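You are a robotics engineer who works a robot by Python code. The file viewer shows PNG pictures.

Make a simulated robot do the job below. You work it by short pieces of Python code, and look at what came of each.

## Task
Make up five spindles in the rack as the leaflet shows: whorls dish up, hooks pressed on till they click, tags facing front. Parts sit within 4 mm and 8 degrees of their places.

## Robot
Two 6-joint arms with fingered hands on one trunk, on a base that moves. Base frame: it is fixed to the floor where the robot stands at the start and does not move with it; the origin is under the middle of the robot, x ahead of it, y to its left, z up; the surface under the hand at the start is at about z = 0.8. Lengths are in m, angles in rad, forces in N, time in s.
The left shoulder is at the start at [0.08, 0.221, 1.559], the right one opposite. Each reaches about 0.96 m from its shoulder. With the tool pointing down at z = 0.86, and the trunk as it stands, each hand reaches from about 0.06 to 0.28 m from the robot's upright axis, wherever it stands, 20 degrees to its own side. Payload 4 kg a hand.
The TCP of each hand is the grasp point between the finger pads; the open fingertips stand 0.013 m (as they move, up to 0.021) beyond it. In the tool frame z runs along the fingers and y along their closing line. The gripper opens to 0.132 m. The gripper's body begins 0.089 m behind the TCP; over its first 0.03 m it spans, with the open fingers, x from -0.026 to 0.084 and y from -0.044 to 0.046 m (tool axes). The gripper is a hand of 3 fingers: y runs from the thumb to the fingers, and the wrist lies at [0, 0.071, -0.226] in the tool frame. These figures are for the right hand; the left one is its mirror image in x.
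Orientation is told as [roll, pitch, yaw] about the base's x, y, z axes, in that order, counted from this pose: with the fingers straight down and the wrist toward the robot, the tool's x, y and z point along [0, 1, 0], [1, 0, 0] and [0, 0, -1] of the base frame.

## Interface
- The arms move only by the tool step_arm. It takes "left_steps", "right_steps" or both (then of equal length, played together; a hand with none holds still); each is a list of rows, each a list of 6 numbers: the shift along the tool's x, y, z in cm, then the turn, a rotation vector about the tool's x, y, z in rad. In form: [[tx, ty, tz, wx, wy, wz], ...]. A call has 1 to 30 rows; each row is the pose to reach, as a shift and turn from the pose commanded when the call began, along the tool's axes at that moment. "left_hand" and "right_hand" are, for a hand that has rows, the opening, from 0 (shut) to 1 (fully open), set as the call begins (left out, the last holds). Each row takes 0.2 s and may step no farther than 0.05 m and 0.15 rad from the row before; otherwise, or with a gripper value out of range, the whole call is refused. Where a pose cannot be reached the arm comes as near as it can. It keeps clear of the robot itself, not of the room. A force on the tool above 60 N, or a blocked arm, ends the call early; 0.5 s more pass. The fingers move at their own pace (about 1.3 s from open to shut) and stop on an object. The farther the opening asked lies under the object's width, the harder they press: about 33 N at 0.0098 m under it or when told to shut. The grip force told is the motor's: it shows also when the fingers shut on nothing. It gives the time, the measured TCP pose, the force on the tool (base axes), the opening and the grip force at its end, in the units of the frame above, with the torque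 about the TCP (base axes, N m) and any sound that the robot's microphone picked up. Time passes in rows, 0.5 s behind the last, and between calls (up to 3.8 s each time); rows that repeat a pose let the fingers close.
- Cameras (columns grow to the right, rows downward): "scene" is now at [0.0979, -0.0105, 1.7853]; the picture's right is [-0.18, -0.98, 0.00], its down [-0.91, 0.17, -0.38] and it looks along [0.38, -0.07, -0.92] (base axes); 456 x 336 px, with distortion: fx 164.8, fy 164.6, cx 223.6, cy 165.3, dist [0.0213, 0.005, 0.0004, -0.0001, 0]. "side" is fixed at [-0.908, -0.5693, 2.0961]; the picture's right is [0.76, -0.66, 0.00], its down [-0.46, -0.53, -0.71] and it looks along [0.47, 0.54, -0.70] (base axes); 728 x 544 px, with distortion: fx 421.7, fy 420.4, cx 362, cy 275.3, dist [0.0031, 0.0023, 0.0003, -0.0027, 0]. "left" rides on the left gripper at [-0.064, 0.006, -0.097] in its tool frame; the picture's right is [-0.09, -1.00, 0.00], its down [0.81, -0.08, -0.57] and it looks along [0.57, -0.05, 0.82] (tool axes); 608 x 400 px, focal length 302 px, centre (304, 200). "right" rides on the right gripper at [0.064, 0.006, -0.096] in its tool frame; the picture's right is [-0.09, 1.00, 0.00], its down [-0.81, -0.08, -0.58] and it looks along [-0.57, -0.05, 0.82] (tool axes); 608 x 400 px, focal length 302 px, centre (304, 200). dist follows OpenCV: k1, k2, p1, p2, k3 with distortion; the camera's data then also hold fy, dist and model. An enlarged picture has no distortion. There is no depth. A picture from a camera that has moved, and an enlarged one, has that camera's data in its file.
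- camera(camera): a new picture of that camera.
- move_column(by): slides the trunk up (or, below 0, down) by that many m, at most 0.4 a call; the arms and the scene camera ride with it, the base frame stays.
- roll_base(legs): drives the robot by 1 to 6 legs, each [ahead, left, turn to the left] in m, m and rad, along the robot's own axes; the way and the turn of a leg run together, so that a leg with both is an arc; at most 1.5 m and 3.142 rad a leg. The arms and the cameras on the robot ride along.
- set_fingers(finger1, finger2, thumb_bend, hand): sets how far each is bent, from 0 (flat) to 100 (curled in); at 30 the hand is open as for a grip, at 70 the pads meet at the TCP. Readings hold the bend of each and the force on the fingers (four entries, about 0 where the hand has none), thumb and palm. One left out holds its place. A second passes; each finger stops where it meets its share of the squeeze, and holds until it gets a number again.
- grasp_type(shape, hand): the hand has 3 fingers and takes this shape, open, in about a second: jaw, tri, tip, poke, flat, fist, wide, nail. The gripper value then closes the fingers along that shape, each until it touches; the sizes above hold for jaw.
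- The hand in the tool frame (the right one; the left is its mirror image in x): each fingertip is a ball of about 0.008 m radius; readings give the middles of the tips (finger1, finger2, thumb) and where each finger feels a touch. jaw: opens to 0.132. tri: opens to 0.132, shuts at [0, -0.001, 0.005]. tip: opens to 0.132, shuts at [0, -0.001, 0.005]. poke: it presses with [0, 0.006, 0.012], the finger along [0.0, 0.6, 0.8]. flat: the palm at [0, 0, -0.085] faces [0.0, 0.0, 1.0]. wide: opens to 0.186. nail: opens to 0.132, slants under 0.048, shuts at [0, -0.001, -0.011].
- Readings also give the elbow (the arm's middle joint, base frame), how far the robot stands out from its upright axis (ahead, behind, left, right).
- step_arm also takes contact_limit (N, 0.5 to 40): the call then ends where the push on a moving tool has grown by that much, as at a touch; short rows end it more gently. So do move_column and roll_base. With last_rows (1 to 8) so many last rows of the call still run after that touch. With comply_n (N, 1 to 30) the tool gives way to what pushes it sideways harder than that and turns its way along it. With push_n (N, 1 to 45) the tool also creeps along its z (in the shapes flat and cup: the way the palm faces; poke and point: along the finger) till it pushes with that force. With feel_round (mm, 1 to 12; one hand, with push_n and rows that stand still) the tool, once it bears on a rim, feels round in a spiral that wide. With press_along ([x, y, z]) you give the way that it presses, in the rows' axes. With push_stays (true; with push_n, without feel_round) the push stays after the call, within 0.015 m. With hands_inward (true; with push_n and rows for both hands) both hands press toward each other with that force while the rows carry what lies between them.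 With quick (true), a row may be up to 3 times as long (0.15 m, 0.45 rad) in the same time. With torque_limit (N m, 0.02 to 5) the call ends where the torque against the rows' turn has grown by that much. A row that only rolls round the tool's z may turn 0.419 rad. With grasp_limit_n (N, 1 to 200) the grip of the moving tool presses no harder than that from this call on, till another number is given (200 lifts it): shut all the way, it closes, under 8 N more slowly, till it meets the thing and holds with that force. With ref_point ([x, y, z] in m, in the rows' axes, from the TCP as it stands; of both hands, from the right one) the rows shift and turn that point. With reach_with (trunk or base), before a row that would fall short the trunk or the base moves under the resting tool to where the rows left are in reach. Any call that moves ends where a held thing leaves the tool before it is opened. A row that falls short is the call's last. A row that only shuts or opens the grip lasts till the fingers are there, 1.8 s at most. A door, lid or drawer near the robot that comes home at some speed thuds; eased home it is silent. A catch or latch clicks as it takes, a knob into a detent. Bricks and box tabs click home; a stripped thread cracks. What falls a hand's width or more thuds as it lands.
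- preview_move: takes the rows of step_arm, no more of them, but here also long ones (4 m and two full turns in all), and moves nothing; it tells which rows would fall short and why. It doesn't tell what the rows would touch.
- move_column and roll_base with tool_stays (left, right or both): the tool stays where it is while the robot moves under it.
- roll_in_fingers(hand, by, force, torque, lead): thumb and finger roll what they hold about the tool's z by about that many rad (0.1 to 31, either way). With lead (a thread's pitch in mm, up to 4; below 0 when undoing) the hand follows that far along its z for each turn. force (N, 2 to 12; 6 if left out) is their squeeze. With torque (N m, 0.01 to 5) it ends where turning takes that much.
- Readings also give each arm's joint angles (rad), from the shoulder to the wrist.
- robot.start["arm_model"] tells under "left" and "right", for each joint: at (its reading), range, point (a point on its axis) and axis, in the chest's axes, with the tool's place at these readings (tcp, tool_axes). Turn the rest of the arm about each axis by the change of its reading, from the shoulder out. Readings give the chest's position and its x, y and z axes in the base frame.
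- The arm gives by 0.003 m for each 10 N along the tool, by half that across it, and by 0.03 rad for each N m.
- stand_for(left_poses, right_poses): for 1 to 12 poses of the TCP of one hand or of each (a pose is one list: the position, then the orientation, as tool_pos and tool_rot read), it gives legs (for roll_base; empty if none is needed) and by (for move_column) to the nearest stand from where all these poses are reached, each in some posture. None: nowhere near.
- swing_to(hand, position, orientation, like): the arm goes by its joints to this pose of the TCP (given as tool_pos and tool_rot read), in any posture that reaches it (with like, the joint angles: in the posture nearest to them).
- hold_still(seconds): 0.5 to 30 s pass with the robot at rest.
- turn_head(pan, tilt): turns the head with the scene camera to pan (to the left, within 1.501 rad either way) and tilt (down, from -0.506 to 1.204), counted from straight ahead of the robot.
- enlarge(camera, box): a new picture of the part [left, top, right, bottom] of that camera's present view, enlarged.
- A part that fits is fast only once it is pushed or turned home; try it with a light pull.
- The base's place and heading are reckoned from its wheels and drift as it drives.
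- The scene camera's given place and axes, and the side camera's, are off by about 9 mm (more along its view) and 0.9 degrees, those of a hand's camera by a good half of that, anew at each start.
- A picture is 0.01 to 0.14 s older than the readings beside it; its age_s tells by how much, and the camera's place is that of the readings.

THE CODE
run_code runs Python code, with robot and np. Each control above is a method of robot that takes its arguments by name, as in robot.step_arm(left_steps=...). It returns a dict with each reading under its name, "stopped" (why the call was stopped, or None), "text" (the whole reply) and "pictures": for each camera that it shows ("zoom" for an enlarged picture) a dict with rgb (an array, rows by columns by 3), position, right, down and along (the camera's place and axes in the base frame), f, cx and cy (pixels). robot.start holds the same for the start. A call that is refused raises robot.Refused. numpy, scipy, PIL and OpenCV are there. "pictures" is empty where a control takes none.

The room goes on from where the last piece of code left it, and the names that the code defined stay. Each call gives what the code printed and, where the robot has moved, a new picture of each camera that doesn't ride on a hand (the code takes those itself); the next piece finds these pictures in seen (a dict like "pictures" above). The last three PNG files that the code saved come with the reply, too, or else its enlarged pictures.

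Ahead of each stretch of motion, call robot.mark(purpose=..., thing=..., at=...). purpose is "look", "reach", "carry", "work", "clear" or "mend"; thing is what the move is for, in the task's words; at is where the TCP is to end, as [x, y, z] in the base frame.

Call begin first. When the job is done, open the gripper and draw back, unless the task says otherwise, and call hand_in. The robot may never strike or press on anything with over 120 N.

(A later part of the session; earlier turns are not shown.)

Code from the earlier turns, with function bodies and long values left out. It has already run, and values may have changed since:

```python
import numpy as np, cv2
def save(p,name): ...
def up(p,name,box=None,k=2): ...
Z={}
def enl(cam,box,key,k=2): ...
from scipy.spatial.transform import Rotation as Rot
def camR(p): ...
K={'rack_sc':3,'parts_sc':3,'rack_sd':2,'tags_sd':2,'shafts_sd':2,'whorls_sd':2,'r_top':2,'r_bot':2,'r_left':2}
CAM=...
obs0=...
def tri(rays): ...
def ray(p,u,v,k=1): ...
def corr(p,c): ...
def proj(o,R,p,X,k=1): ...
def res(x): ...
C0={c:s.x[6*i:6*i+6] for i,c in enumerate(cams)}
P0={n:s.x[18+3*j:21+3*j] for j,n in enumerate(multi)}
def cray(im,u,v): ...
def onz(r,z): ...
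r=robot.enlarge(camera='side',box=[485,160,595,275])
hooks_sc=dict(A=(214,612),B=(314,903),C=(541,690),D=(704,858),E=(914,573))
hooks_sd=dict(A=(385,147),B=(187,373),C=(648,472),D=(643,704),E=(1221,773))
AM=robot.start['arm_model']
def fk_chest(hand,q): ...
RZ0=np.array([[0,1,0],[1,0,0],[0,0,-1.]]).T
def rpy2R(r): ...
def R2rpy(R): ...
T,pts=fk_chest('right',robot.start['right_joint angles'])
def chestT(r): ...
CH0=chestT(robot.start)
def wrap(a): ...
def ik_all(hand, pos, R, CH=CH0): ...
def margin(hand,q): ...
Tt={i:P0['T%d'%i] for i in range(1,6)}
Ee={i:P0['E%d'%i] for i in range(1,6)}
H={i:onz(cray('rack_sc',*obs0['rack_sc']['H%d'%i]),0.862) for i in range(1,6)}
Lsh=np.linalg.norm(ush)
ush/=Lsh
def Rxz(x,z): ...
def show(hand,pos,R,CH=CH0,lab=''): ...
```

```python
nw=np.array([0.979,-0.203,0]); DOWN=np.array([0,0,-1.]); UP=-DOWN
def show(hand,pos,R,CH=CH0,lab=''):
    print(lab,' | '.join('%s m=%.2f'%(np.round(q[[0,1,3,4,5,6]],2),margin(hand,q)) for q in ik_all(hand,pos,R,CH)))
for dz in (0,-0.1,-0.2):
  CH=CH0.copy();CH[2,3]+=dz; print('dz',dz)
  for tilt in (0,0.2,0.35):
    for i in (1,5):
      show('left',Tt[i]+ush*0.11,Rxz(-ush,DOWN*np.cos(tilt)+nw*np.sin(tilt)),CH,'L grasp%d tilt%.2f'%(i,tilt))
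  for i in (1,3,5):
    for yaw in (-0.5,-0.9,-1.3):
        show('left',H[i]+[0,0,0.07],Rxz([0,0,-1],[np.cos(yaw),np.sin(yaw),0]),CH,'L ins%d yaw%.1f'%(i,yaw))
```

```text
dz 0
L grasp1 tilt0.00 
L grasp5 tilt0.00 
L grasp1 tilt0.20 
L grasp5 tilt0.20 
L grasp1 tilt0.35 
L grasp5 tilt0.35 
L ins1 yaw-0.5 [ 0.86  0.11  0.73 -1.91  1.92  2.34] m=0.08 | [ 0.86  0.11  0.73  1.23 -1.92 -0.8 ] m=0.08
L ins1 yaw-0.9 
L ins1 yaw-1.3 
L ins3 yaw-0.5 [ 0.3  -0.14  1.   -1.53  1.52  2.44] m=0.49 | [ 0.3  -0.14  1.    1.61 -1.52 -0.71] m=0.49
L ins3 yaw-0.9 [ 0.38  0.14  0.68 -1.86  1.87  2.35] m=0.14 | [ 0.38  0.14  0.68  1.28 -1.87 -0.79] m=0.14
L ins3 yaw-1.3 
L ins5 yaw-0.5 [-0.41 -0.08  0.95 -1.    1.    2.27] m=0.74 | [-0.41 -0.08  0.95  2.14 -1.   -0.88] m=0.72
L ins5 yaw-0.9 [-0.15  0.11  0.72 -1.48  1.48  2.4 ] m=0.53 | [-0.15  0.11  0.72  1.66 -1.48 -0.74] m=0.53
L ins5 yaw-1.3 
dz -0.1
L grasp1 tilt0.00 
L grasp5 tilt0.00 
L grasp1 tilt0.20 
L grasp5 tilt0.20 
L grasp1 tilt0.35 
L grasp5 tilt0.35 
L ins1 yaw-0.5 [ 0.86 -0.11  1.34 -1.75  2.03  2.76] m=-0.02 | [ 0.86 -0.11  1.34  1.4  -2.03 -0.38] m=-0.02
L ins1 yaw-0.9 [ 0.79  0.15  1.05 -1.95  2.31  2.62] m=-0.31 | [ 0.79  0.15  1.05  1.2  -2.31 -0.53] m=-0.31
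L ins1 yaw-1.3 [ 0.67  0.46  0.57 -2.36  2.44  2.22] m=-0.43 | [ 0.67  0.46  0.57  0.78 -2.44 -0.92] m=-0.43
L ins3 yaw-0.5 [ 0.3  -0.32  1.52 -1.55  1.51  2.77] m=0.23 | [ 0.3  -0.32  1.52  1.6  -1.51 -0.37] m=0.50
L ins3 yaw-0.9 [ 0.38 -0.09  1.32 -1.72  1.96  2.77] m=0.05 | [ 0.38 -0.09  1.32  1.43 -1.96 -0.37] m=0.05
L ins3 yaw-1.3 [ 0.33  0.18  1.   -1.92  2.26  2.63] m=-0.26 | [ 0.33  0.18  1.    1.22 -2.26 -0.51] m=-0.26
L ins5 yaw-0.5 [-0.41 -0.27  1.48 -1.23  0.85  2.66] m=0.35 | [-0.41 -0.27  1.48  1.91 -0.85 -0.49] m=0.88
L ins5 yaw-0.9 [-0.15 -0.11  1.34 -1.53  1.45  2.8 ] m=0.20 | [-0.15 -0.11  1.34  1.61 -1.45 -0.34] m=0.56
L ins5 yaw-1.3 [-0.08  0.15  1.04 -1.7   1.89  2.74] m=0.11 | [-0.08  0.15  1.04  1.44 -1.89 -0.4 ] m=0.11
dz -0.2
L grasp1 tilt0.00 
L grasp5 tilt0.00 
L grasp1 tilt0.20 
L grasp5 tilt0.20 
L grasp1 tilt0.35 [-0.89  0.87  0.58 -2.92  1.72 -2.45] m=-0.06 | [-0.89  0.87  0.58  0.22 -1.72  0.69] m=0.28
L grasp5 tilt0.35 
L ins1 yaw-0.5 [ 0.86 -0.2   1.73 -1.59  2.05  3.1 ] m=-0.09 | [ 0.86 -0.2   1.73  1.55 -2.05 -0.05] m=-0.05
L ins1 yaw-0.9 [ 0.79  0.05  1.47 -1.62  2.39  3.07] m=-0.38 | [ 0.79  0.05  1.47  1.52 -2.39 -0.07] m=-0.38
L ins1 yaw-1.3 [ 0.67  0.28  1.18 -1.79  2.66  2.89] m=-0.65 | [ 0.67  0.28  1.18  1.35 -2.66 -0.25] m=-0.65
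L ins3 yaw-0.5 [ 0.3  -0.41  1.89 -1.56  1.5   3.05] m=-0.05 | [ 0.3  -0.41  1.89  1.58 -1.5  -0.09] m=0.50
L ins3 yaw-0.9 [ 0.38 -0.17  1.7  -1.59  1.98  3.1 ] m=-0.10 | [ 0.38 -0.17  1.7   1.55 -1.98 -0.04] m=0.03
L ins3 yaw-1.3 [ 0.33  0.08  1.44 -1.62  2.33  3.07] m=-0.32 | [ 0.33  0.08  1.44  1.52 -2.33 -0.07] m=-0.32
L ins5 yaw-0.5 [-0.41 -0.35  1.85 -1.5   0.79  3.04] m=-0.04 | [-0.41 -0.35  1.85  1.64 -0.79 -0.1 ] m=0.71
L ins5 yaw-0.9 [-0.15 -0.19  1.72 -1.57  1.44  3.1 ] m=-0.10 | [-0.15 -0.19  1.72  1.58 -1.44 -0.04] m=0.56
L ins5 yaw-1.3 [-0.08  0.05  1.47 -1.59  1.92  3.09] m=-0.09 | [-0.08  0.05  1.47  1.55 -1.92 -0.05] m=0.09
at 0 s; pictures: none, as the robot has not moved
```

```python
import re,time,ast
def prev_tips(row):
    r=robot.preview_move(right_steps=[list(map(float,row))]); t=r['text']
    m=re.search(r'right fingertips at the last pose.*?: (\[\[.*?\]\])',t); return np.array(ast.literal_eval(m.group(1))),r
t0=time.time(); a,r=prev_tips([0,0,0,0,0,0]); print(time.time()-t0,a,r.keys(),r['text'])
t0=time.time(); a,r=prev_tips([0,-30,0,0,0,0]); print(time.time()-t0,a,r['text'])
for dy in (0.10,0.14):
 for dz in (-0.1,-0.17):
  CH=CH0.copy();CH[2,3]+=dz;CH[1,3]+=dy; print('dy,dz',dy,dz)
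  for i in (1,5):
    show('right',Tt[i]+ush*0.113+[0,0,0.007],Rxz(ush,[0,0,-1]),CH,'grasp%d'%i)
    show('right',Tt[i]+ush*0.113+[0,0,0.1],Rxz(ush,[0,0,-1]),CH,'above%d'%i)
  for i,yaws in ((1,(0.3,0.7)),(3,(0.2,0.5)),(5,(0.0,0.4))):
    for yaw in yaws:
        show('right',H[i]+[0,0,0.07],Rxz([0,0,1],[np.cos(yaw),np.sin(yaw),0]),CH,'ins%d yaw%.1f'%(i,yaw))
```

```text
0.11168932914733887 [[ 0.672 -0.209  0.939]
 [ 0.672 -0.233  0.939]
 [ 0.523 -0.221  0.94 ]] dict_keys(['stopped', 'text', 'every row is in reach', 'right fingertips at the last pose, as now bent (base frame)', 'pictures']) every row is in reach
right fingertips at the last pose, as now bent (base frame): [[0.672, -0.209, 0.939], [0.672, -0.233, 0.939], [0.523, -0.221, 0.94]]
0.3949127197265625 [[ 0.372 -0.209  0.939]
 [ 0.372 -0.233  0.939]
 [ 0.223 -0.221  0.94 ]] right hand would fall short: row 1 (row 1: joint 5 at its end (1 is at the shoulder); short by 0.299 m and 0.0 rad; no clear posture reaches the last pose from here; it does with the base 0.3 m ahead and 0.0 to the left; it does with the tool turned by [0.367, -0.367, 0.0] rad about the base axes; with reach_with the robot looks for a place from which the rows are in reach)
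right fingertips at the last pose, as now bent (base frame): [[0.372, -0.209, 0.939], [0.372, -0.233, 0.939], [0.223, -0.221, 0.94]]
dy,dz 0.1 -0.1
grasp1 [ 0.42 -0.01  1.64 -2.97  0.95 -0.26] m=-0.11 | [ 0.42 -0.01  1.64  0.17 -0.95  2.88] m=0.12
above1 [ 0.42  0.01  1.89 -3.    1.22 -0.22] m=-0.13 | [ 0.42  0.01  1.89  0.15 -1.22  2.93] m=0.08
grasp5 [ 0.36  0.38  1.13 -3.    0.82 -0.21] m=-0.14 | [ 0.36  0.38  1.13  0.14 -0.82  2.93] m=0.08
above5 [ 0.36  0.37  1.42 -3.03  1.1  -0.17] m=-0.17 | [ 0.36  0.37  1.42  0.11 -1.1   2.97] m=0.03
ins1 yaw0.3 [-1.01 -0.08  1.31  0.03  0.34  1.54] m=0.86 | [-1.01 -0.08  1.31 -3.11 -0.34 -1.6 ] m=-0.25
ins1 yaw0.7 [-0.71 -0.1   1.33 -1.19  0.76  2.63] m=0.37 | [-0.71 -0.1   1.33  1.96 -0.76 -0.51] m=0.91
ins3 yaw0.2 [-0.63 -0.35  1.54 -0.63  0.46  2.15] m=0.80 | [-0.63 -0.35  1.54  2.51 -0.46 -0.99] m=0.35
ins3 yaw0.5 [-0.31 -0.32  1.52 -1.28  0.94  2.68] m=0.32 | [-0.31 -0.32  1.52  1.86 -0.94 -0.46] m=0.83
ins5 yaw0.0 [-0.02 -0.46  1.61 -1.1   0.78  2.52] m=0.48 | [-0.02 -0.46  1.61  2.04 -0.78 -0.62] m=0.69
ins5 yaw0.4 [ 0.36 -0.32  1.52 -1.53  1.47  2.77] m=0.23 | [ 0.36 -0.32  1.52  1.61 -1.47 -0.37] m=0.54
dy,dz 0.1 -0.17
grasp1 [ 0.42  0.    1.83 -2.99  1.15 -0.23] m=-0.13 | [ 0.42  0.    1.83  0.15 -1.15  2.92] m=0.09
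above1 [ 0.42  0.07  2.03 -3.    1.42 -0.19] m=-0.14 | [ 0.42  0.07  2.03  0.14 -1.42  2.96] m=0.05
grasp5 [ 0.36  0.36  1.36 -3.02  1.03 -0.18] m=-0.16 | [ 0.36  0.36  1.36  0.12 -1.03  2.96] m=0.04
above5 [ 0.36  0.41  1.57 -3.04  1.28 -0.15] m=-0.17 | [ 0.36  0.41  1.57  0.11 -1.28  2.99] m=0.01
ins1 yaw0.3 [-1.01 -0.15  1.59  0.07  0.13  1.5 ] m=0.86 | [-1.01 -0.15  1.59 -3.07 -0.13 -1.64] m=-0.20
ins1 yaw0.7 [-0.71 -0.16  1.61 -1.42  0.7   2.94] m=0.06 | [-0.71 -0.16  1.61  1.72 -0.7  -0.2 ] m=0.96
ins3 yaw0.2 [-0.63 -0.42  1.81 -0.98  0.32  2.53] m=0.48 | [-0.63 -0.42  1.81  2.16 -0.32 -0.62] m=0.70
ins3 yaw0.5 [-0.31 -0.39  1.79 -1.43  0.9   2.92] m=0.08 | [-0.31 -0.39  1.79  1.71 -0.9  -0.22] m=0.76
ins5 yaw0.0 [-0.02 -0.54  1.88 -1.29  0.71  2.78] m=0.22 | [-0.02 -0.54  1.88  1.85 -0.71 -0.36] m=0.61
ins5 yaw0.4 [ 0.36 -0.39  1.79 -1.55  1.46  2.97] m=0.03 | [ 0.36 -0.39  1.79  1.59 -1.46 -0.17] m=0.54
dy,dz 0.14 -0.1
grasp1 [ 0.51  0.04  1.58 -2.9   0.96 -0.38] m=-0.04 | [ 0.51  0.04  1.58  0.24 -0.96  2.77] m=0.24
above1 [ 0.51  0.06  1.83 -2.93  1.22 -0.31] m=-0.07 | [ 0.51  0.06  1.83  0.21 -1.22  2.83] m=0.17
grasp5 [ 0.43  0.43  1.05 -2.94  0.81 -0.32] m=-0.08 | [ 0.43  0.43  1.05  0.2  -0.81  2.82] m=0.18
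above5 [ 0.43  0.41  1.35 -2.98  1.08 -0.25] m=-0.11 | [ 0.43  0.41  1.35  0.17 -1.08  2.89] m=0.11
ins1 yaw0.3 [-0.93 -0.17  1.4  -0.19  0.35  1.75] m=0.94 | [-0.93 -0.17  1.4   2.95 -0.35 -1.39] m=-0.09
ins1 yaw0.7 [-0.6  -0.16  1.39 -1.25  0.85  2.68] m=0.32 | [-0.6  -0.16  1.39  1.89 -0.85 -0.46] m=0.97
ins3 yaw0.2 [-0.46 -0.4   1.58 -0.88  0.58  2.36] m=0.64 | [-0.46 -0.4   1.58  2.26 -0.58 -0.78] m=0.60
ins3 yaw0.5 [-0.13 -0.34  1.54 -1.37  1.11  2.72] m=0.28 | [-0.13 -0.34  1.54  1.77 -1.11 -0.42] m=0.81
ins5 yaw0.0 [ 0.22 -0.45  1.61 -1.27  0.99  2.63] m=0.37 | [ 0.22 -0.45  1.61  1.87 -0.99 -0.51] m=0.70
ins5 yaw0.4 [ 0.52 -0.28  1.49 -1.59  1.62  2.78] m=0.22 | [ 0.52 -0.28  1.49  1.55 -1.62 -0.36] m=0.39
dy,dz 0.14 -0.17
grasp1 [ 0.51  0.05  1.78 -2.93  1.16 -0.32] m=-0.07 | [ 0.51  0.05  1.78  0.21 -1.16  2.82] m=0.18
above1 [ 0.51  0.12  1.98 -2.94  1.42 -0.27] m=-0.08 | [ 0.51  0.12  1.98  0.2  -1.42  2.87] m=0.13
grasp5 [ 0.43  0.41  1.29 -2.97  1.02 -0.27] m=-0.11 | [ 0.43  0.41  1.29  0.17 -1.02  2.88] m=0.13
above5 [ 0.43  0.45  1.5  -2.99  1.27 -0.22] m=-0.13 | [ 0.43  0.45  1.5   0.15 -1.27  2.92] m=0.08
ins1 yaw0.3 [-0.93 -0.23  1.67 -0.46  0.15  2.02] m=0.89 | [-0.93 -0.23  1.67  2.68 -0.15 -1.12] m=0.18
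ins1 yaw0.7 [-0.6  -0.23  1.66 -1.44  0.81  2.96] m=0.05 | [-0.6  -0.23  1.66  1.7  -0.81 -0.19] m=0.90
ins3 yaw0.2 [-0.46 -0.48  1.84 -1.16  0.48  2.69] m=0.32 | [-0.46 -0.48  1.84  1.98 -0.48 -0.46] m=0.67
ins3 yaw0.5 [-0.13 -0.41  1.8  -1.47  1.08  2.94] m=0.06 | [-0.13 -0.41  1.8   1.67 -1.08 -0.2 ] m=0.74
ins5 yaw0.0 [ 0.22 -0.53  1.87 -1.4   0.94  2.86] m=0.15 | [ 0.22 -0.53  1.87  1.74 -0.94 -0.29] m=0.62
ins5 yaw0.4 [ 0.52 -0.35  1.76 -1.58  1.62  2.98] m=0.02 | [ 0.52 -0.35  1.76  1.56 -1.62 -0.16] m=0.39
at 0 s; pictures: scene, side
```

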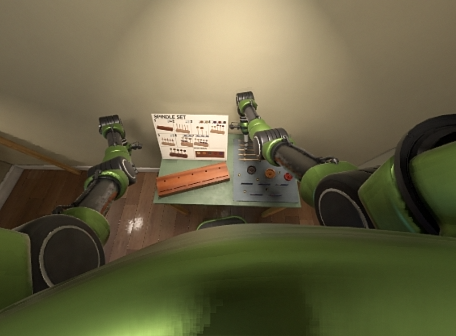

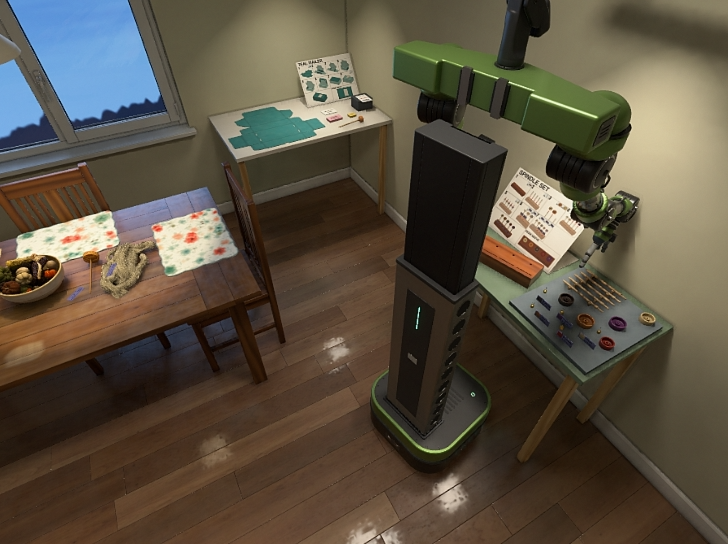

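```python
enl('scene',[140,180,320,240],'base_sc',k=3); K['base_sc']=3; CAM['base_sc']='scene'
enl('side',[340,290,620,500],'base_sd',k=2); K['base_sd']=2; CAM['base_sd']='side'
```

```text
at 0 s; pictures: base_sc.png, base_sd.png
```

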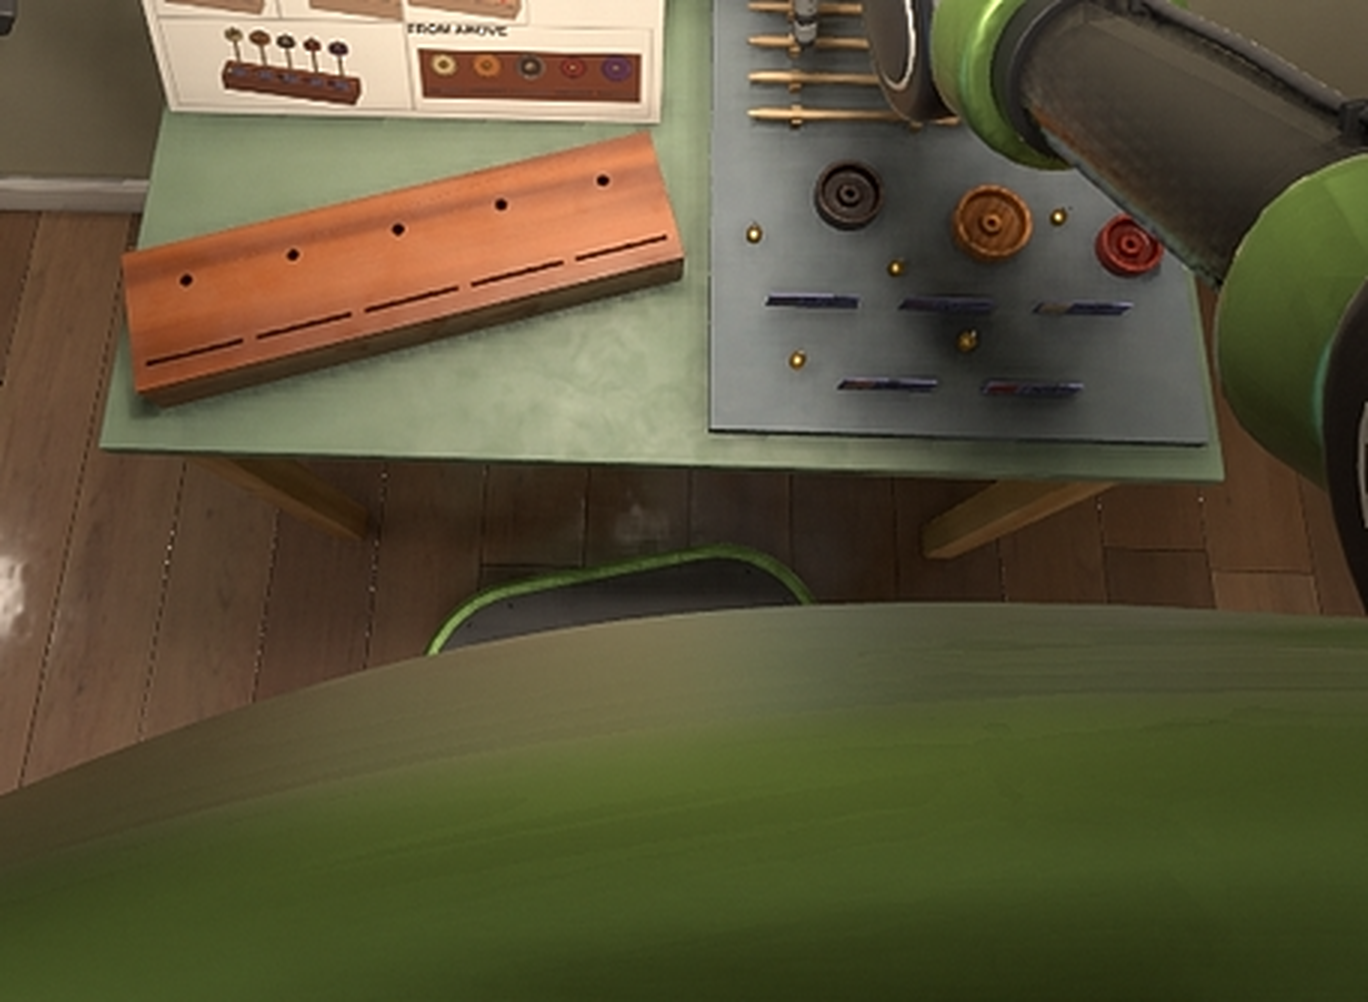

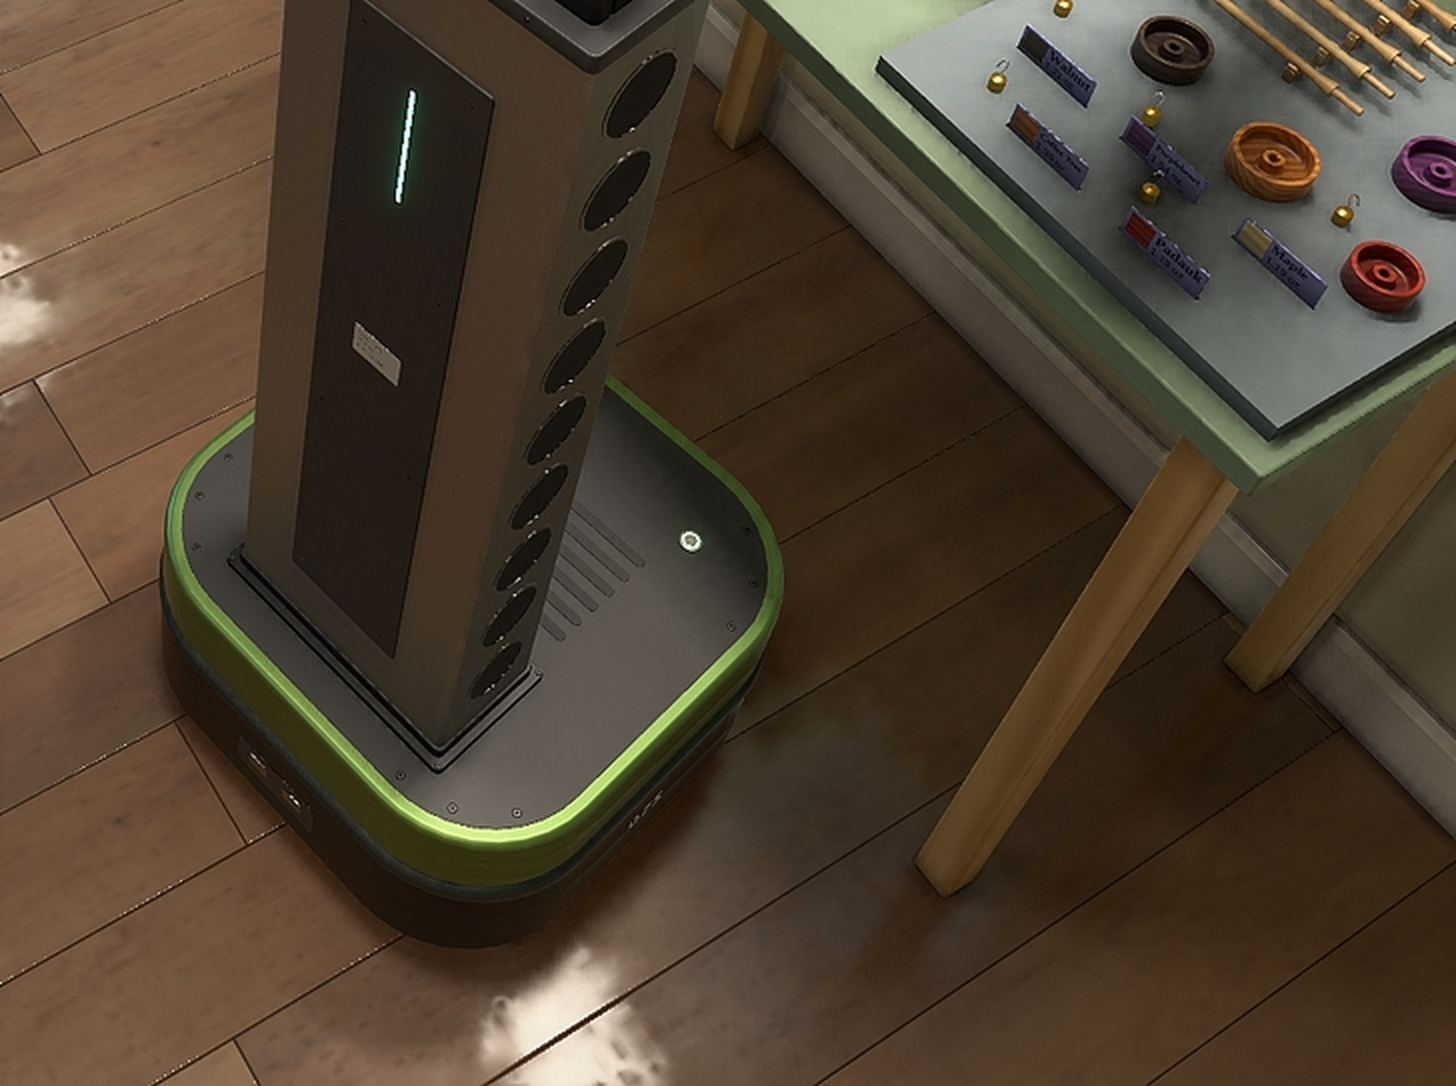

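```python
S=dict(robot.start)
def upd(r):
    for k,v in r.items():
        if k not in('pictures',): S[k]=v
    return r
def meas(): return np.array(S['right_tool_pos']),rpy2R(S['right_tool_rot'])
TK='right fingertips at the last pose, as now bent (base frame)'
rng=np.random.default_rng(0)
def sync(n=14):
    # commanded pose from previews (nothing moves)
    A=[];B=[]
    for i in range(n):
        d=rng.normal(size=3); d*=rng.uniform(0.6,1.2)/np.linalg.norm(d)
        for sg in ((1,) if i%2 else (1,)):
            r=robot.preview_move(right_steps=[list(map(float,d*100*sg))+[0,0,0]]); A.append(d*sg);B.append(np.mean(r[TK],axis=0))
    A=np.array(A);B=np.array(B); a=A-A.mean(0);b=B-B.mean(0)
    u,s_,vt=np.linalg.svd(b.T@a); R=u@np.diag([1,1,np.linalg.det(u@vt)])@vt
    c=B.mean(0)-R@A.mean(0)
    # tips' mean in the tool frame, from half turns
    return c-R@np.mean(S['right_fingertips'],axis=0),R
t0=time.time(); cmd=sync(); print(time.time()-t0,cmd[0],R2rpy(cmd[1]))
# ---------- clearance model
def sdbox(P,c,ax,h):
    q=np.abs((P-c)@np.array(ax).T)-h; return np.linalg.norm(np.maximum(q,0),axis=-1)+np.minimum(q.max(-1),0)
tw=np.array([0.203,0.979,0]); 
ur=(H[1]-H[5]); ur/=np.linalg.norm(ur); nr=np.array([ur[1],-ur[0],0])
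lfn=np.array([0.6206,0.306,0.803]); lft=np.array([0.7678,0.2745,1.0658]); lfr=np.array([0.5353,-0.1071,0.803])
lu=(lft-lfn); ll=np.linalg.norm(lu); lu/=ll; lv=(lfr-lfn); lw=np.linalg.norm(lv); lv/=lw
ENV={'table':lambda P:sdbox(P,np.array([0.50,-0.10,0.785]),[nw,tw,UP],np.array([0.25,0.44,0.015])),
 'wall':lambda P:0.757-P@nw,
 'rack':lambda P:sdbox(P,np.array([0.4336,0.115,0.831]),[nr,ur,UP],np.array([0.055,0.211,0.031])),
 'leaf':lambda P:sdbox(P,lfn+lu*ll/2+lv*lw/2,[lu,lv,np.cross(lu,lv)],np.array([ll/2,lw/2,0.003])),
 'trayparts':lambda P:sdbox(P,np.array([0.44,-0.32,0.822]),[nw,tw,UP],np.array([0.21,0.19,0.022]))}
SP={}  # placed spindles: i -> (top z, whorl radius)
def sdcyl(P,c,r,z0,z1):
    q=np.stack([np.linalg.norm(P[:,:2]-c[:2],axis=1)-r,np.abs(P[:,2]-(z0+z1)/2)-(z1-z0)/2],1); return np.linalg.norm(np.maximum(q,0),axis=-1)+np.minimum(q.max(-1),0)
def hand_spheres(gap):
    y=gap/2+0.008; L=[]
    ky=0.038+0.35*gap/2+0.005
    for x,s in ((0.012,1),(-0.012,1),(0,-1)):
        tip=np.array([x,s*y,0.007]);kn=np.array([x,s*ky,-0.04]);b=np.array([x,s*0.033,-0.09])
        for t in (0,.25,.5,.75,1): L.append((*(tip*(1-t)+kn*t),0.008+0.003*t))
        L.append((*((kn+b)/2),0.012))
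    L+=[(0,0.018,-0.112,0.028),(0,-0.017,-0.112,0.028),(0.066,0.006,-0.102,0.022),(0.04,0.006,-0.11,0.015),(0,0,-0.14,0.033),(0,0.026,-0.172,0.036),(0,0.071,-0.226,0.068)]
    return np.array(L)
def clear(p,R,gap,q=None,CH=None,extra=None,skip=()):
    L=hand_spheres(gap)
    if extra is not None: L=np.vstack([L,extra])
    P=p+L[:,:3]@R.T; rad=L[:,3]
    if q is not None:
        pts=fk_chest('right',q)[1]; e=CH[:3,:3]@pts[3]+CH[:3,3]; w=CH[:3,:3]@pts[5]+CH[:3,3]
        P=np.vstack([P]+[e*(1-t)+w*t for t in (0,.25,.5,.75)]); rad=np.concatenate([rad,[0.095,0.065,0.05,0.055]])
    out={k:float((f(P)-rad).min()) for k,f in ENV.items() if k not in skip}
    for i,(zt,wr) in SP.items():
        if 'sp%d'%i in skip: continue
        d=sdcyl(P,H[i],0.008,0.86,zt)
        if wr: d=np.minimum(d,sdcyl(P,H[i],wr+0.002,ZW0,ZW0+0.021))
        out['sp%d'%i]=float((d-rad).min())
    return out
ZW0=0.99
def ik_near(p,R,q0,CH):
    s=ik_all('right',p,R,CH)
    if not s: return None
    best=None
    for q in s:
        q=q.copy()
        for j in (4,6): q[j]=q0[j]+wrap(q[j]-q0[j])
        if best is None or np.abs(q-q0).sum()<np.abs(best-q0).sum(): best=q
    return best
def check(path,gap,extra=None,skip=(),CH=None,q0=None,verbose=True):
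    CH=chestT(S) if CH is None else CH; q=np.array(S['right_joint angles']) if q0 is None else q0; mn={};mm=9;dq=0;qs=[]
    for p,R in path:
        qn=ik_near(p,R,q,CH)
        if qn is None: print('no ik at',p); continue
        dq=max(dq,np.abs(qn-q).max()); q=qn; mm=min(mm,margin('right',q)); qs.append(q)
        for k,v in clear(p,R,gap,q,CH,extra,skip).items(): mn[k]=min(mn.get(k,9),v)
    if verbose: print('rows',len(path),'margin %.2f maxdq %.2f'%(mm,dq),'qend',np.round(q,2),{k:round(v,3) for k,v in mn.items()})
    return qs
def rows(path,c=None):
    p0,R0=cmd if c is None else c
    return [list(map(float,np.concatenate([R0.T@(p-p0)*100,Rot.from_matrix(R0.T@R).as_rotvec()]))) for p,R in path]
def retime(dense,vmax=0.04,wmax=0.135,nmin=3,ramp=2.0):
    # dense: list of poses from the start; resample with eased ends
    ds=[max(np.linalg.norm(dense[i+1][0]-dense[i][0])/vmax,np.linalg.norm(Rot.from_matrix(dense[i][1].T@dense[i+1][1]).as_rotvec())/wmax,1e-9) for i in range(len(dense)-1)]
    s=np.concatenate([[0],np.cumsum(ds)]); L=s[-1]
    n=nmin
    while True:
        v=np.array([min(1,(i+0.6)/(ramp+0.6),(n-i-0.4)/(ramp+0.6)) for i in range(n)])
        if v.sum()>=L: break
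        n+=1
    tt=np.cumsum(v)/v.sum()*L; out=[]
    for t in tt:
        i=min(np.searchsorted(s,t,side='right')-1,len(ds)-1); a=np.clip((t-s[i])/ds[i],0,1)
        out.append((dense[i][0]*(1-a)+dense[i+1][0]*a, dense[i][1]@Rot.from_rotvec(a*Rot.from_matrix(dense[i][1].T@dense[i+1][1]).as_rotvec()).as_matrix()))
    out[-1]=dense[-1]; return out
def jpath(q0,q1,CH,a,b,n=80):
    ps=[]
    for t in np.linspace(0,1,n):
        T=CH@fk_chest('right',q0*(1-t)+q1*t)[0]; ps.append((T[:3,3],T[:3,:3]))
    e0=(a[0]-ps[0][0],Rot.from_matrix(a[1]@ps[0][1].T).as_rotvec()); e1=(b[0]-ps[-1][0],Rot.from_matrix(b[1]@ps[-1][1].T).as_rotvec())
    return [(p+e0[0]*(1-t)+e1[0]*t,Rot.from_rotvec(e0[1]*(1-t)+e1[1]*t).as_matrix()@R) for (p,R),t in zip(ps,np.linspace(0,1,n))]
Rg=Rxz(ush,DOWN); SG=0.112
pre1=Tt[1]+ush*SG+[0,0,0.085]
tgt=(pre1+np.array([0,-0.14,0.12]),Rg)
qs=np.array(S['right_joint angles']); qt=[q for q in ik_all('right',*tgt) if q[5]<0][0]; print(qt)
path=retime(jpath(qs,qt,CH0,cmd,tgt),wmax=0.14)
check(path,0.132); 
for p,R in path[::3]: print(p,R[:,2])
rr=rows(path); print(len(rr)); print(robot.preview_move(right_steps=rr[:30])['text'])
```

```text
7.077179670333862 [ 0.598  -0.2205  0.9441] [-0.0002  0.0001 -0.0001]
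[ 0.5078  0.0609  0.      1.8458  0.2048 -1.2379  2.8385]
rows 28 margin 0.00 maxdq 0.11 qend [ 0.51  0.06  0.    1.85  0.2  -1.24  2.84] {'table': 0.107, 'wall': -0.01, 'rack': 0.145, 'leaf': 0.035, 'trayparts': 0.063}
[ 0.5998 -0.2249  0.9435] [ 0.0121 -0.0152 -0.9998]
[ 0.6148 -0.2743  0.9416] [ 0.114  -0.1875 -0.9756]
[ 0.6168 -0.3281  0.9477] [ 0.1427 -0.3684 -0.9187]
[ 0.6041 -0.3742  0.9584] [ 0.0889 -0.4994 -0.8618]
[ 0.5808 -0.4089  0.9701] [-0.0158 -0.557  -0.8303]
[ 0.5529 -0.4306  0.981 ] [-0.1279 -0.5321 -0.837 ]
[ 0.5267 -0.4399  0.9915] [-0.2018 -0.4318 -0.8791]
[ 0.5071 -0.4393  1.0039] [-0.2009 -0.2781 -0.9393]
[ 0.497  -0.4328  1.0222] [-0.1053 -0.103  -0.9891]
[ 0.4954 -0.4278  1.0383] [-0.  0. -1.]
28
right hand would fall short: row 26 (row 26: joint 5 at its end (1 is at the shoulder); short by 0.008 m and 4.712 rad; another posture of the arm reaches the last pose; with reach_with the robot looks for a place from which the rows are in reach)
right fingertips at the last pose, as now bent (base frame): [[0.421, -0.425, 1.033], [0.426, -0.401, 1.033], [0.569, -0.443, 1.034]]
at 0 s; pictures: scene, side
```

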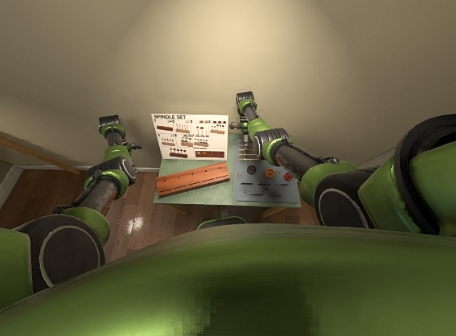

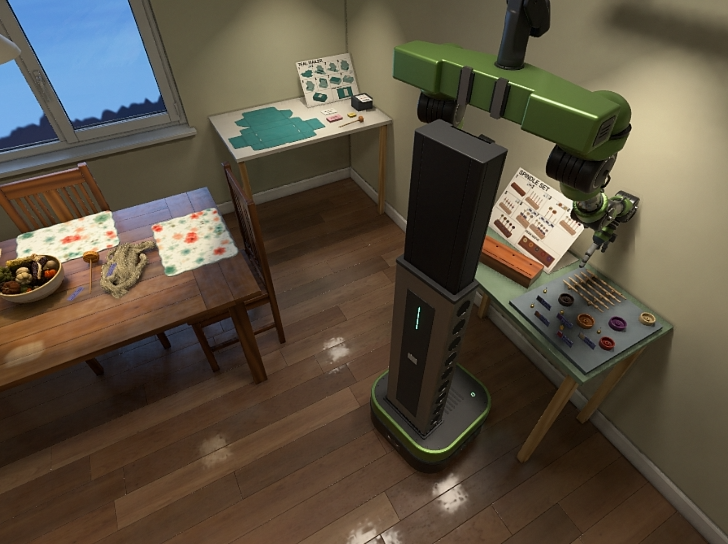

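```python
def rows(path,c=None):
    p0,R0=cmd if c is None else c; out=[]; last=np.zeros(3)
    for p,R in path:
        w=Rot.from_matrix(R0.T@R).as_rotvec(); n=np.linalg.norm(w)
        if n>1e-6:
            w2=w*(1-2*np.pi/n)
            if np.linalg.norm(w2-last)<np.linalg.norm(w-last): w=w2
        last=w; out.append(list(map(float,np.concatenate([R0.T@(p-p0)*100,w]))))
    return out
d=jpath(qs,qt,CH0,cmd,tgt); ts=np.linspace(0,1,len(d))
d=[(p+(-nw*0.06+UP*0.015)*np.sin(np.pi*t**0.7),R) for (p,R),t in zip(d,ts)]
path=retime(d,wmax=0.138)
qq=check(path,0.132)
print([round(clear(p,R,0.132)['wall'],3) for p,R in path]); print([round(q[5],2) for q in qq])
rr=rows(path); print(len(rr)); print(robot.preview_move(right_steps=rr[:30])['text'])
print(np.linalg.norm(np.diff(np.array(rr)[:,3:],axis=0),axis=1).max())
```

```text
rows 28 margin -0.07 maxdq 0.13 qend [ 0.51  0.06  0.    1.85  0.2  -1.24  2.84] {'table': 0.121, 'wall': -0.004, 'rack': 0.143, 'leaf': 0.042, 'trayparts': 0.077}
[-0.004, 0.008, 0.022, 0.033, 0.044, 0.053, 0.061, 0.069, 0.076, 0.083, 0.088, 0.086, 0.086, 0.087, 0.088, 0.091, 0.095, 0.1, 0.106, 0.113, 0.12, 0.125, 0.121, 0.117, 0.113, 0.107, 0.104, 0.103]
[np.float64(-2.04), np.float64(-2.07), np.float64(-2.07), np.float64(-2.06), np.float64(-2.04), np.float64(-2.02), np.float64(-1.99), np.float64(-1.96), np.float64(-1.92), np.float64(-1.89), np.float64(-1.85), np.float64(-1.81), np.float64(-1.77), np.float64(-1.74), np.float64(-1.7), np.float64(-1.66), np.float64(-1.62), np.float64(-1.58), np.float64(-1.54), np.float64(-1.5), np.float64(-1.46), np.float64(-1.42), np.float64(-1.38), np.float64(-1.35), np.float64(-1.31), np.float64(-1.27), np.float64(-1.25), np.float64(-1.24)]
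28
right hand would fall short: row 1, 2, 3, 4, 5, 6, 7, 8, 9, 10, 11, 12, 13, 14 (row 1: joint 5 at its end (1 is at the shoulder); short by 0.005 m and 0.017 rad; another posture of the arm reaches the last pose; with reach_with the robot looks for a place from which the rows are in reach)
right fingertips at the last pose, as now bent (base frame): [[0.421, -0.425, 1.033], [0.426, -0.401, 1.033], [0.569, -0.443, 1.034]]
0.16862406758450454
at 0 s; pictures: scene, side
```

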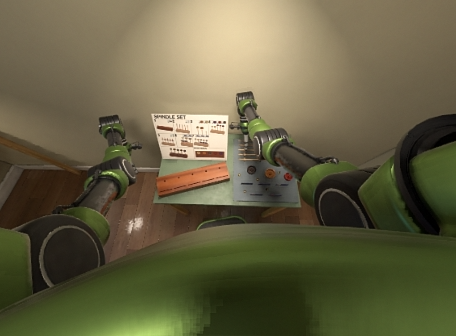

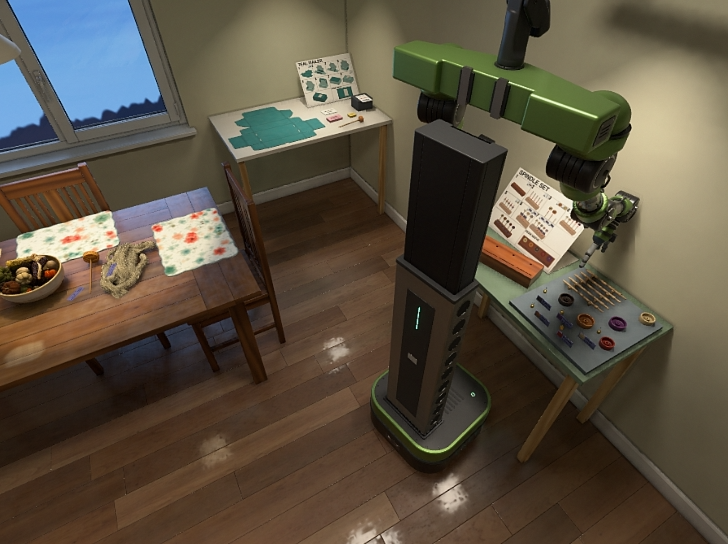

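```python
def jpath(q0,q1,CH,a,b,n=80,sched=None):
    ps=[]; ts=np.linspace(0,1,n)
    for t in ts:
        w=t if sched is None else sched(t)
        T=CH@fk_chest('right',q0*(1-w)+q1*w)[0]; ps.append((T[:3,3],T[:3,:3]))
    e0=(a[0]-ps[0][0],Rot.from_matrix(a[1]@ps[0][1].T).as_rotvec()); e1=(b[0]-ps[-1][0],Rot.from_matrix(b[1]@ps[-1][1].T).as_rotvec())
    return [(p+e0[0]*(1-t)+e1[0]*t,Rot.from_rotvec(e0[1]*(1-t)+e1[1]*t).as_matrix()@R) for (p,R),t in zip(ps,ts)]
lead=lambda t:1-(1-t)**2
d=jpath(qs,qt,CH0,cmd,tgt,sched=lambda t:np.array([t,lead(t),0,lead(t),t,lead(t),t]))
path=retime(d,wmax=0.135)
qq=check(path,0.132)
print([round(clear(p,R,0.132)['wall'],3) for p,R in path])
rr=rows(path); print(len(rr)); print(robot.preview_move(right_steps=rr[:30])['text'])
print(np.linalg.norm(np.diff(np.array(rr)[:,3:],axis=0),axis=1).max())
```

```text
rows 30 margin 0.01 maxdq 0.11 qend [ 0.51  0.06  0.    1.85  0.2  -1.24  2.84] {'table': 0.105, 'wall': -0.013, 'rack': 0.144, 'leaf': 0.033, 'trayparts': 0.061}
[-0.01, -0.007, -0.002, 0.004, -0.004, -0.01, -0.013, -0.013, -0.01, -0.003, 0.006, 0.017, 0.03, 0.033, 0.037, 0.042, 0.049, 0.057, 0.066, 0.076, 0.082, 0.085, 0.088, 0.091, 0.094, 0.097, 0.099, 0.101, 0.103, 0.103]
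30
every row is in reach
right fingertips at the last pose, as now bent (base frame): [[0.421, -0.425, 1.033], [0.426, -0.401, 1.033], [0.569, -0.443, 1.034]]
0.16356301727601008
at 0 s; pictures: scene, side
```

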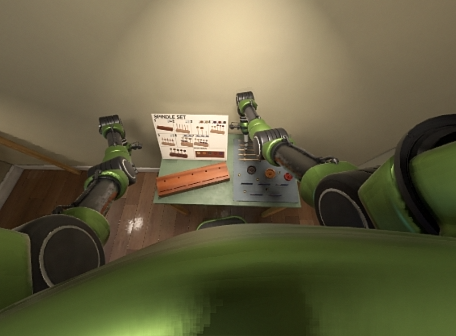

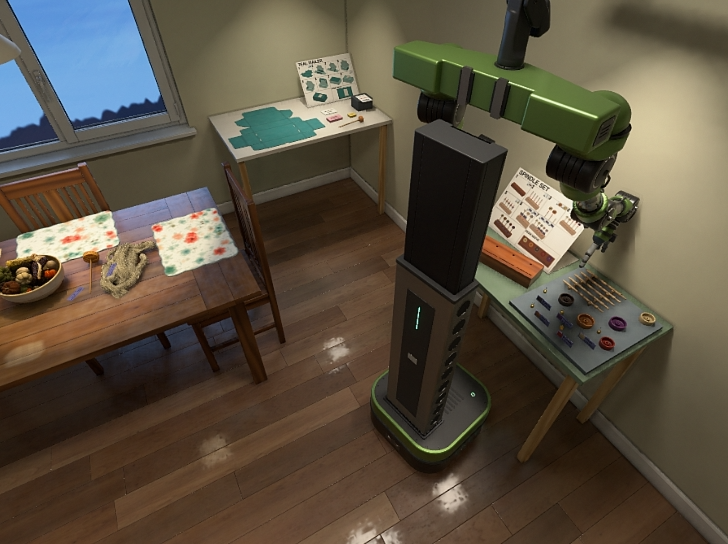

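```python
d2=[(p+(-nw*0.045)*np.sin(np.pi*t**0.7),R) for (p,R),t in zip(d,np.linspace(0,1,len(d)))]
path=retime(d2,wmax=0.135); check(path,0.132)
print([round(clear(p,R,0.132)['wall'],3) for p,R in path])
LOG=[]
def brief(r):
    p,R=meas(); 
    print('t=%.1f'%r['clock'],'stopped:',r['stopped'],'pos',p,'d(mm)',np.round((p-cmd[0])*1000,1),'dR',np.round(Rot.from_matrix(R@cmd[1].T).as_rotvec(),3),'F',r['right_force'],'T',r['right_wrist_torque'],'gap',r['right_finger_gap'],'grip',r['right_grip_force'])
    extra=[l for l in r['text'].split('\n') if not re.match(r'(left_|right_|clock|trunk|robot x|stands|chest|head)',l)]
    if extra: print('   ',extra)
def run(path,hand=None,pre=True,**kw):
    global cmd
    rr=rows(path)
    if pre:
        t=robot.preview_move(right_steps=rr)['text']
        if 'every row is in reach' not in t: print(t); raise RuntimeError('preview')
    if hand is not None: kw['right_hand']=float(hand)
    r=upd(robot.step_arm(right_steps=rr,**kw))
    if r['stopped'] is None and 'push_n' not in kw and 'comply_n' not in kw: cmd=path[-1]
    else: cmd=sync(8)
    LOG.append((r,cmd)); brief(r); return r
G=lambda w:w/0.132
robot.mark(purpose='reach',thing='first shaft',at=list(map(float,pre1)))
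r=run(path,hand=G(0.018)); print(r['text'])
```

```text
rows 30 margin -0.01 maxdq 0.12 qend [ 0.51  0.06  0.    1.85  0.2  -1.24  2.84] {'table': 0.105, 'wall': -0.006, 'rack': 0.143, 'leaf': 0.039, 'trayparts': 0.061}
[-0.006, 0.004, 0.017, 0.029, 0.026, 0.024, 0.024, 0.027, 0.032, 0.04, 0.05, 0.062, 0.075, 0.077, 0.08, 0.084, 0.089, 0.095, 0.102, 0.109, 0.112, 0.111, 0.111, 0.11, 0.109, 0.108, 0.106, 0.105, 0.104, 0.103]
t=7.0 stopped: None pos [ 0.4958 -0.4287  1.0381] d(mm) [ 0.4 -0.9 -0.2] dR [ 0.003  0.    -0.001] F [0.1, -0.5, 0.7] T [-0.03, -0.02, -0.02] gap 0.0182 grip 0.1
    ["right joints allow a turn about the tool's z of: [0.0, -1.396]"]
clock: 7.0
left_tool_pos: [0.569, 0.3985, 0.9429]
left_tool_rot: [0.002, 0.001, 0.0]
left_force: [-0.6, 0.3, -0.4]
left_wrist_torque: [0.02, 0.0, 0.01]
left_finger_gap: 0.1321
left_grip_force: 0.0
left_shape: jaw
left_bend: [30.0, 30.0, 30.0]
left_finger forces: [0.0, 0.0, 0.0, 0.0, 0.0, 0.1]
left_fingertips: [[-0.012, 0.0734, 0.0044], [0.0122, 0.0747, 0.0041], [-0.0003, -0.0753, 0.0038]]
left_joint angles: [0.309, 0.661, 0.0, 0.675, -0.216, -2.002, -0.332]
left_elbow: [0.3277, 0.3039, 1.2862]
right_tool_pos: [0.4958, -0.4287, 1.0381]
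right_tool_rot: [-0.003, -0.001, 2.936]
right_force: [0.1, -0.5, 0.7]
right_wrist_torque: [-0.03, -0.02, -0.02]
right_finger_gap: 0.0182
right_grip_force: 0.1
right_shape: jaw
right_bend: [65.0, 65.0, 64.0]
right_finger forces: [0.0, 0.0, 0.0, 0.0, 0.0, 0.0]
right_fingertips: [[0.0118, 0.0168, 0.0052], [-0.0123, 0.017, 0.0055], [0.0, -0.0178, 0.0038]]
right_joint angles: [0.511, 0.056, 0.0, 1.854, 0.208, -1.243, 2.838]
right_elbow: [0.1344, -0.2509, 1.1881]
right joints allow a turn about the tool's z of: [0.0, -1.396]
trunk travel left (down, up): [-0.811, 0.029]
robot x, y, heading: [-0.0023, -0.0028, -0.002]
stands out: [0.703, 0.29, 0.448, 0.516]
chest position: [0.0046, 0.0007, 1.5593]
chest axes: [[1.0, 0.0, -0.0026], [0.0, 1.0, -0.0001], [0.0026, 0.0001, 1.0]]
head pan, tilt: [-0.182, 1.175]
at 7 s; pictures: scene, side
```

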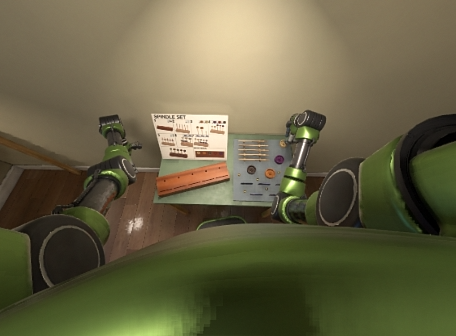

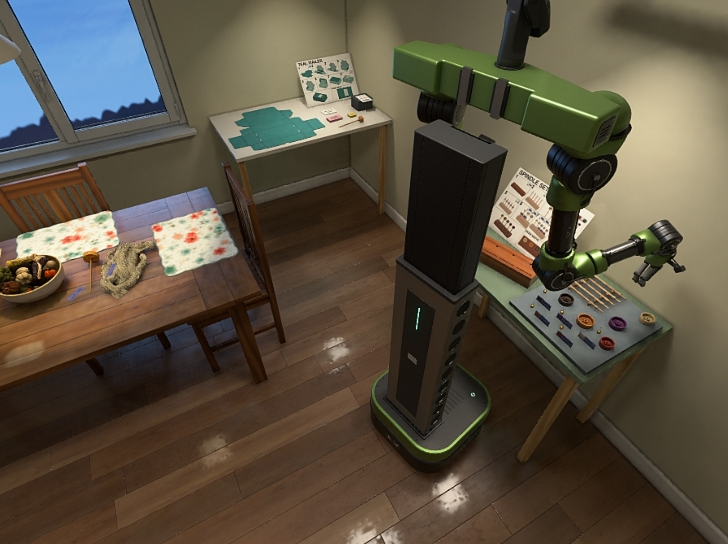

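```python
PICS={}
def snap(cam,key,box=None,k=2,show=True):
    if box is None: p=robot.camera(camera=cam)['pictures'][cam]
    else: p=robot.enlarge(camera=cam,box=[int(round(b)) for b in box])['pictures']['zoom']
    p=dict(p); p['tool']=meas(); p['cmd']=cmd; p['cam']=cam; p['chest']=chestT(S)
    Z[key]=p;K[key]=k;CAM[key]=cam
    if show: up(p,key+'.png',k=k)
    return p
p=snap('right','v1',k=2); print(p['position'],camR(p)); pm,Rm=meas(); print(Rm.T@(p['position']-pm),Rm.T@camR(p))
snap('scene','tray_sc',[228,132,306,190],k=3)
snap('right','v1z',[150,120,454,320],k=2)
```

```text
[ 0.4761 -0.4894  1.1345] [[-0.9557  0.2417  0.1678]
 [ 0.2943  0.7817  0.5499]
 [ 0.0018  0.575  -0.8182]]
[ 0.0632  0.007  -0.0966] [[-0.093  -0.8163 -0.5701]
 [ 0.9957 -0.0765 -0.0528]
 [-0.0005 -0.5726  0.8198]]
at 7 s; pictures: v1.png, tray_sc.png, v1z.png
```

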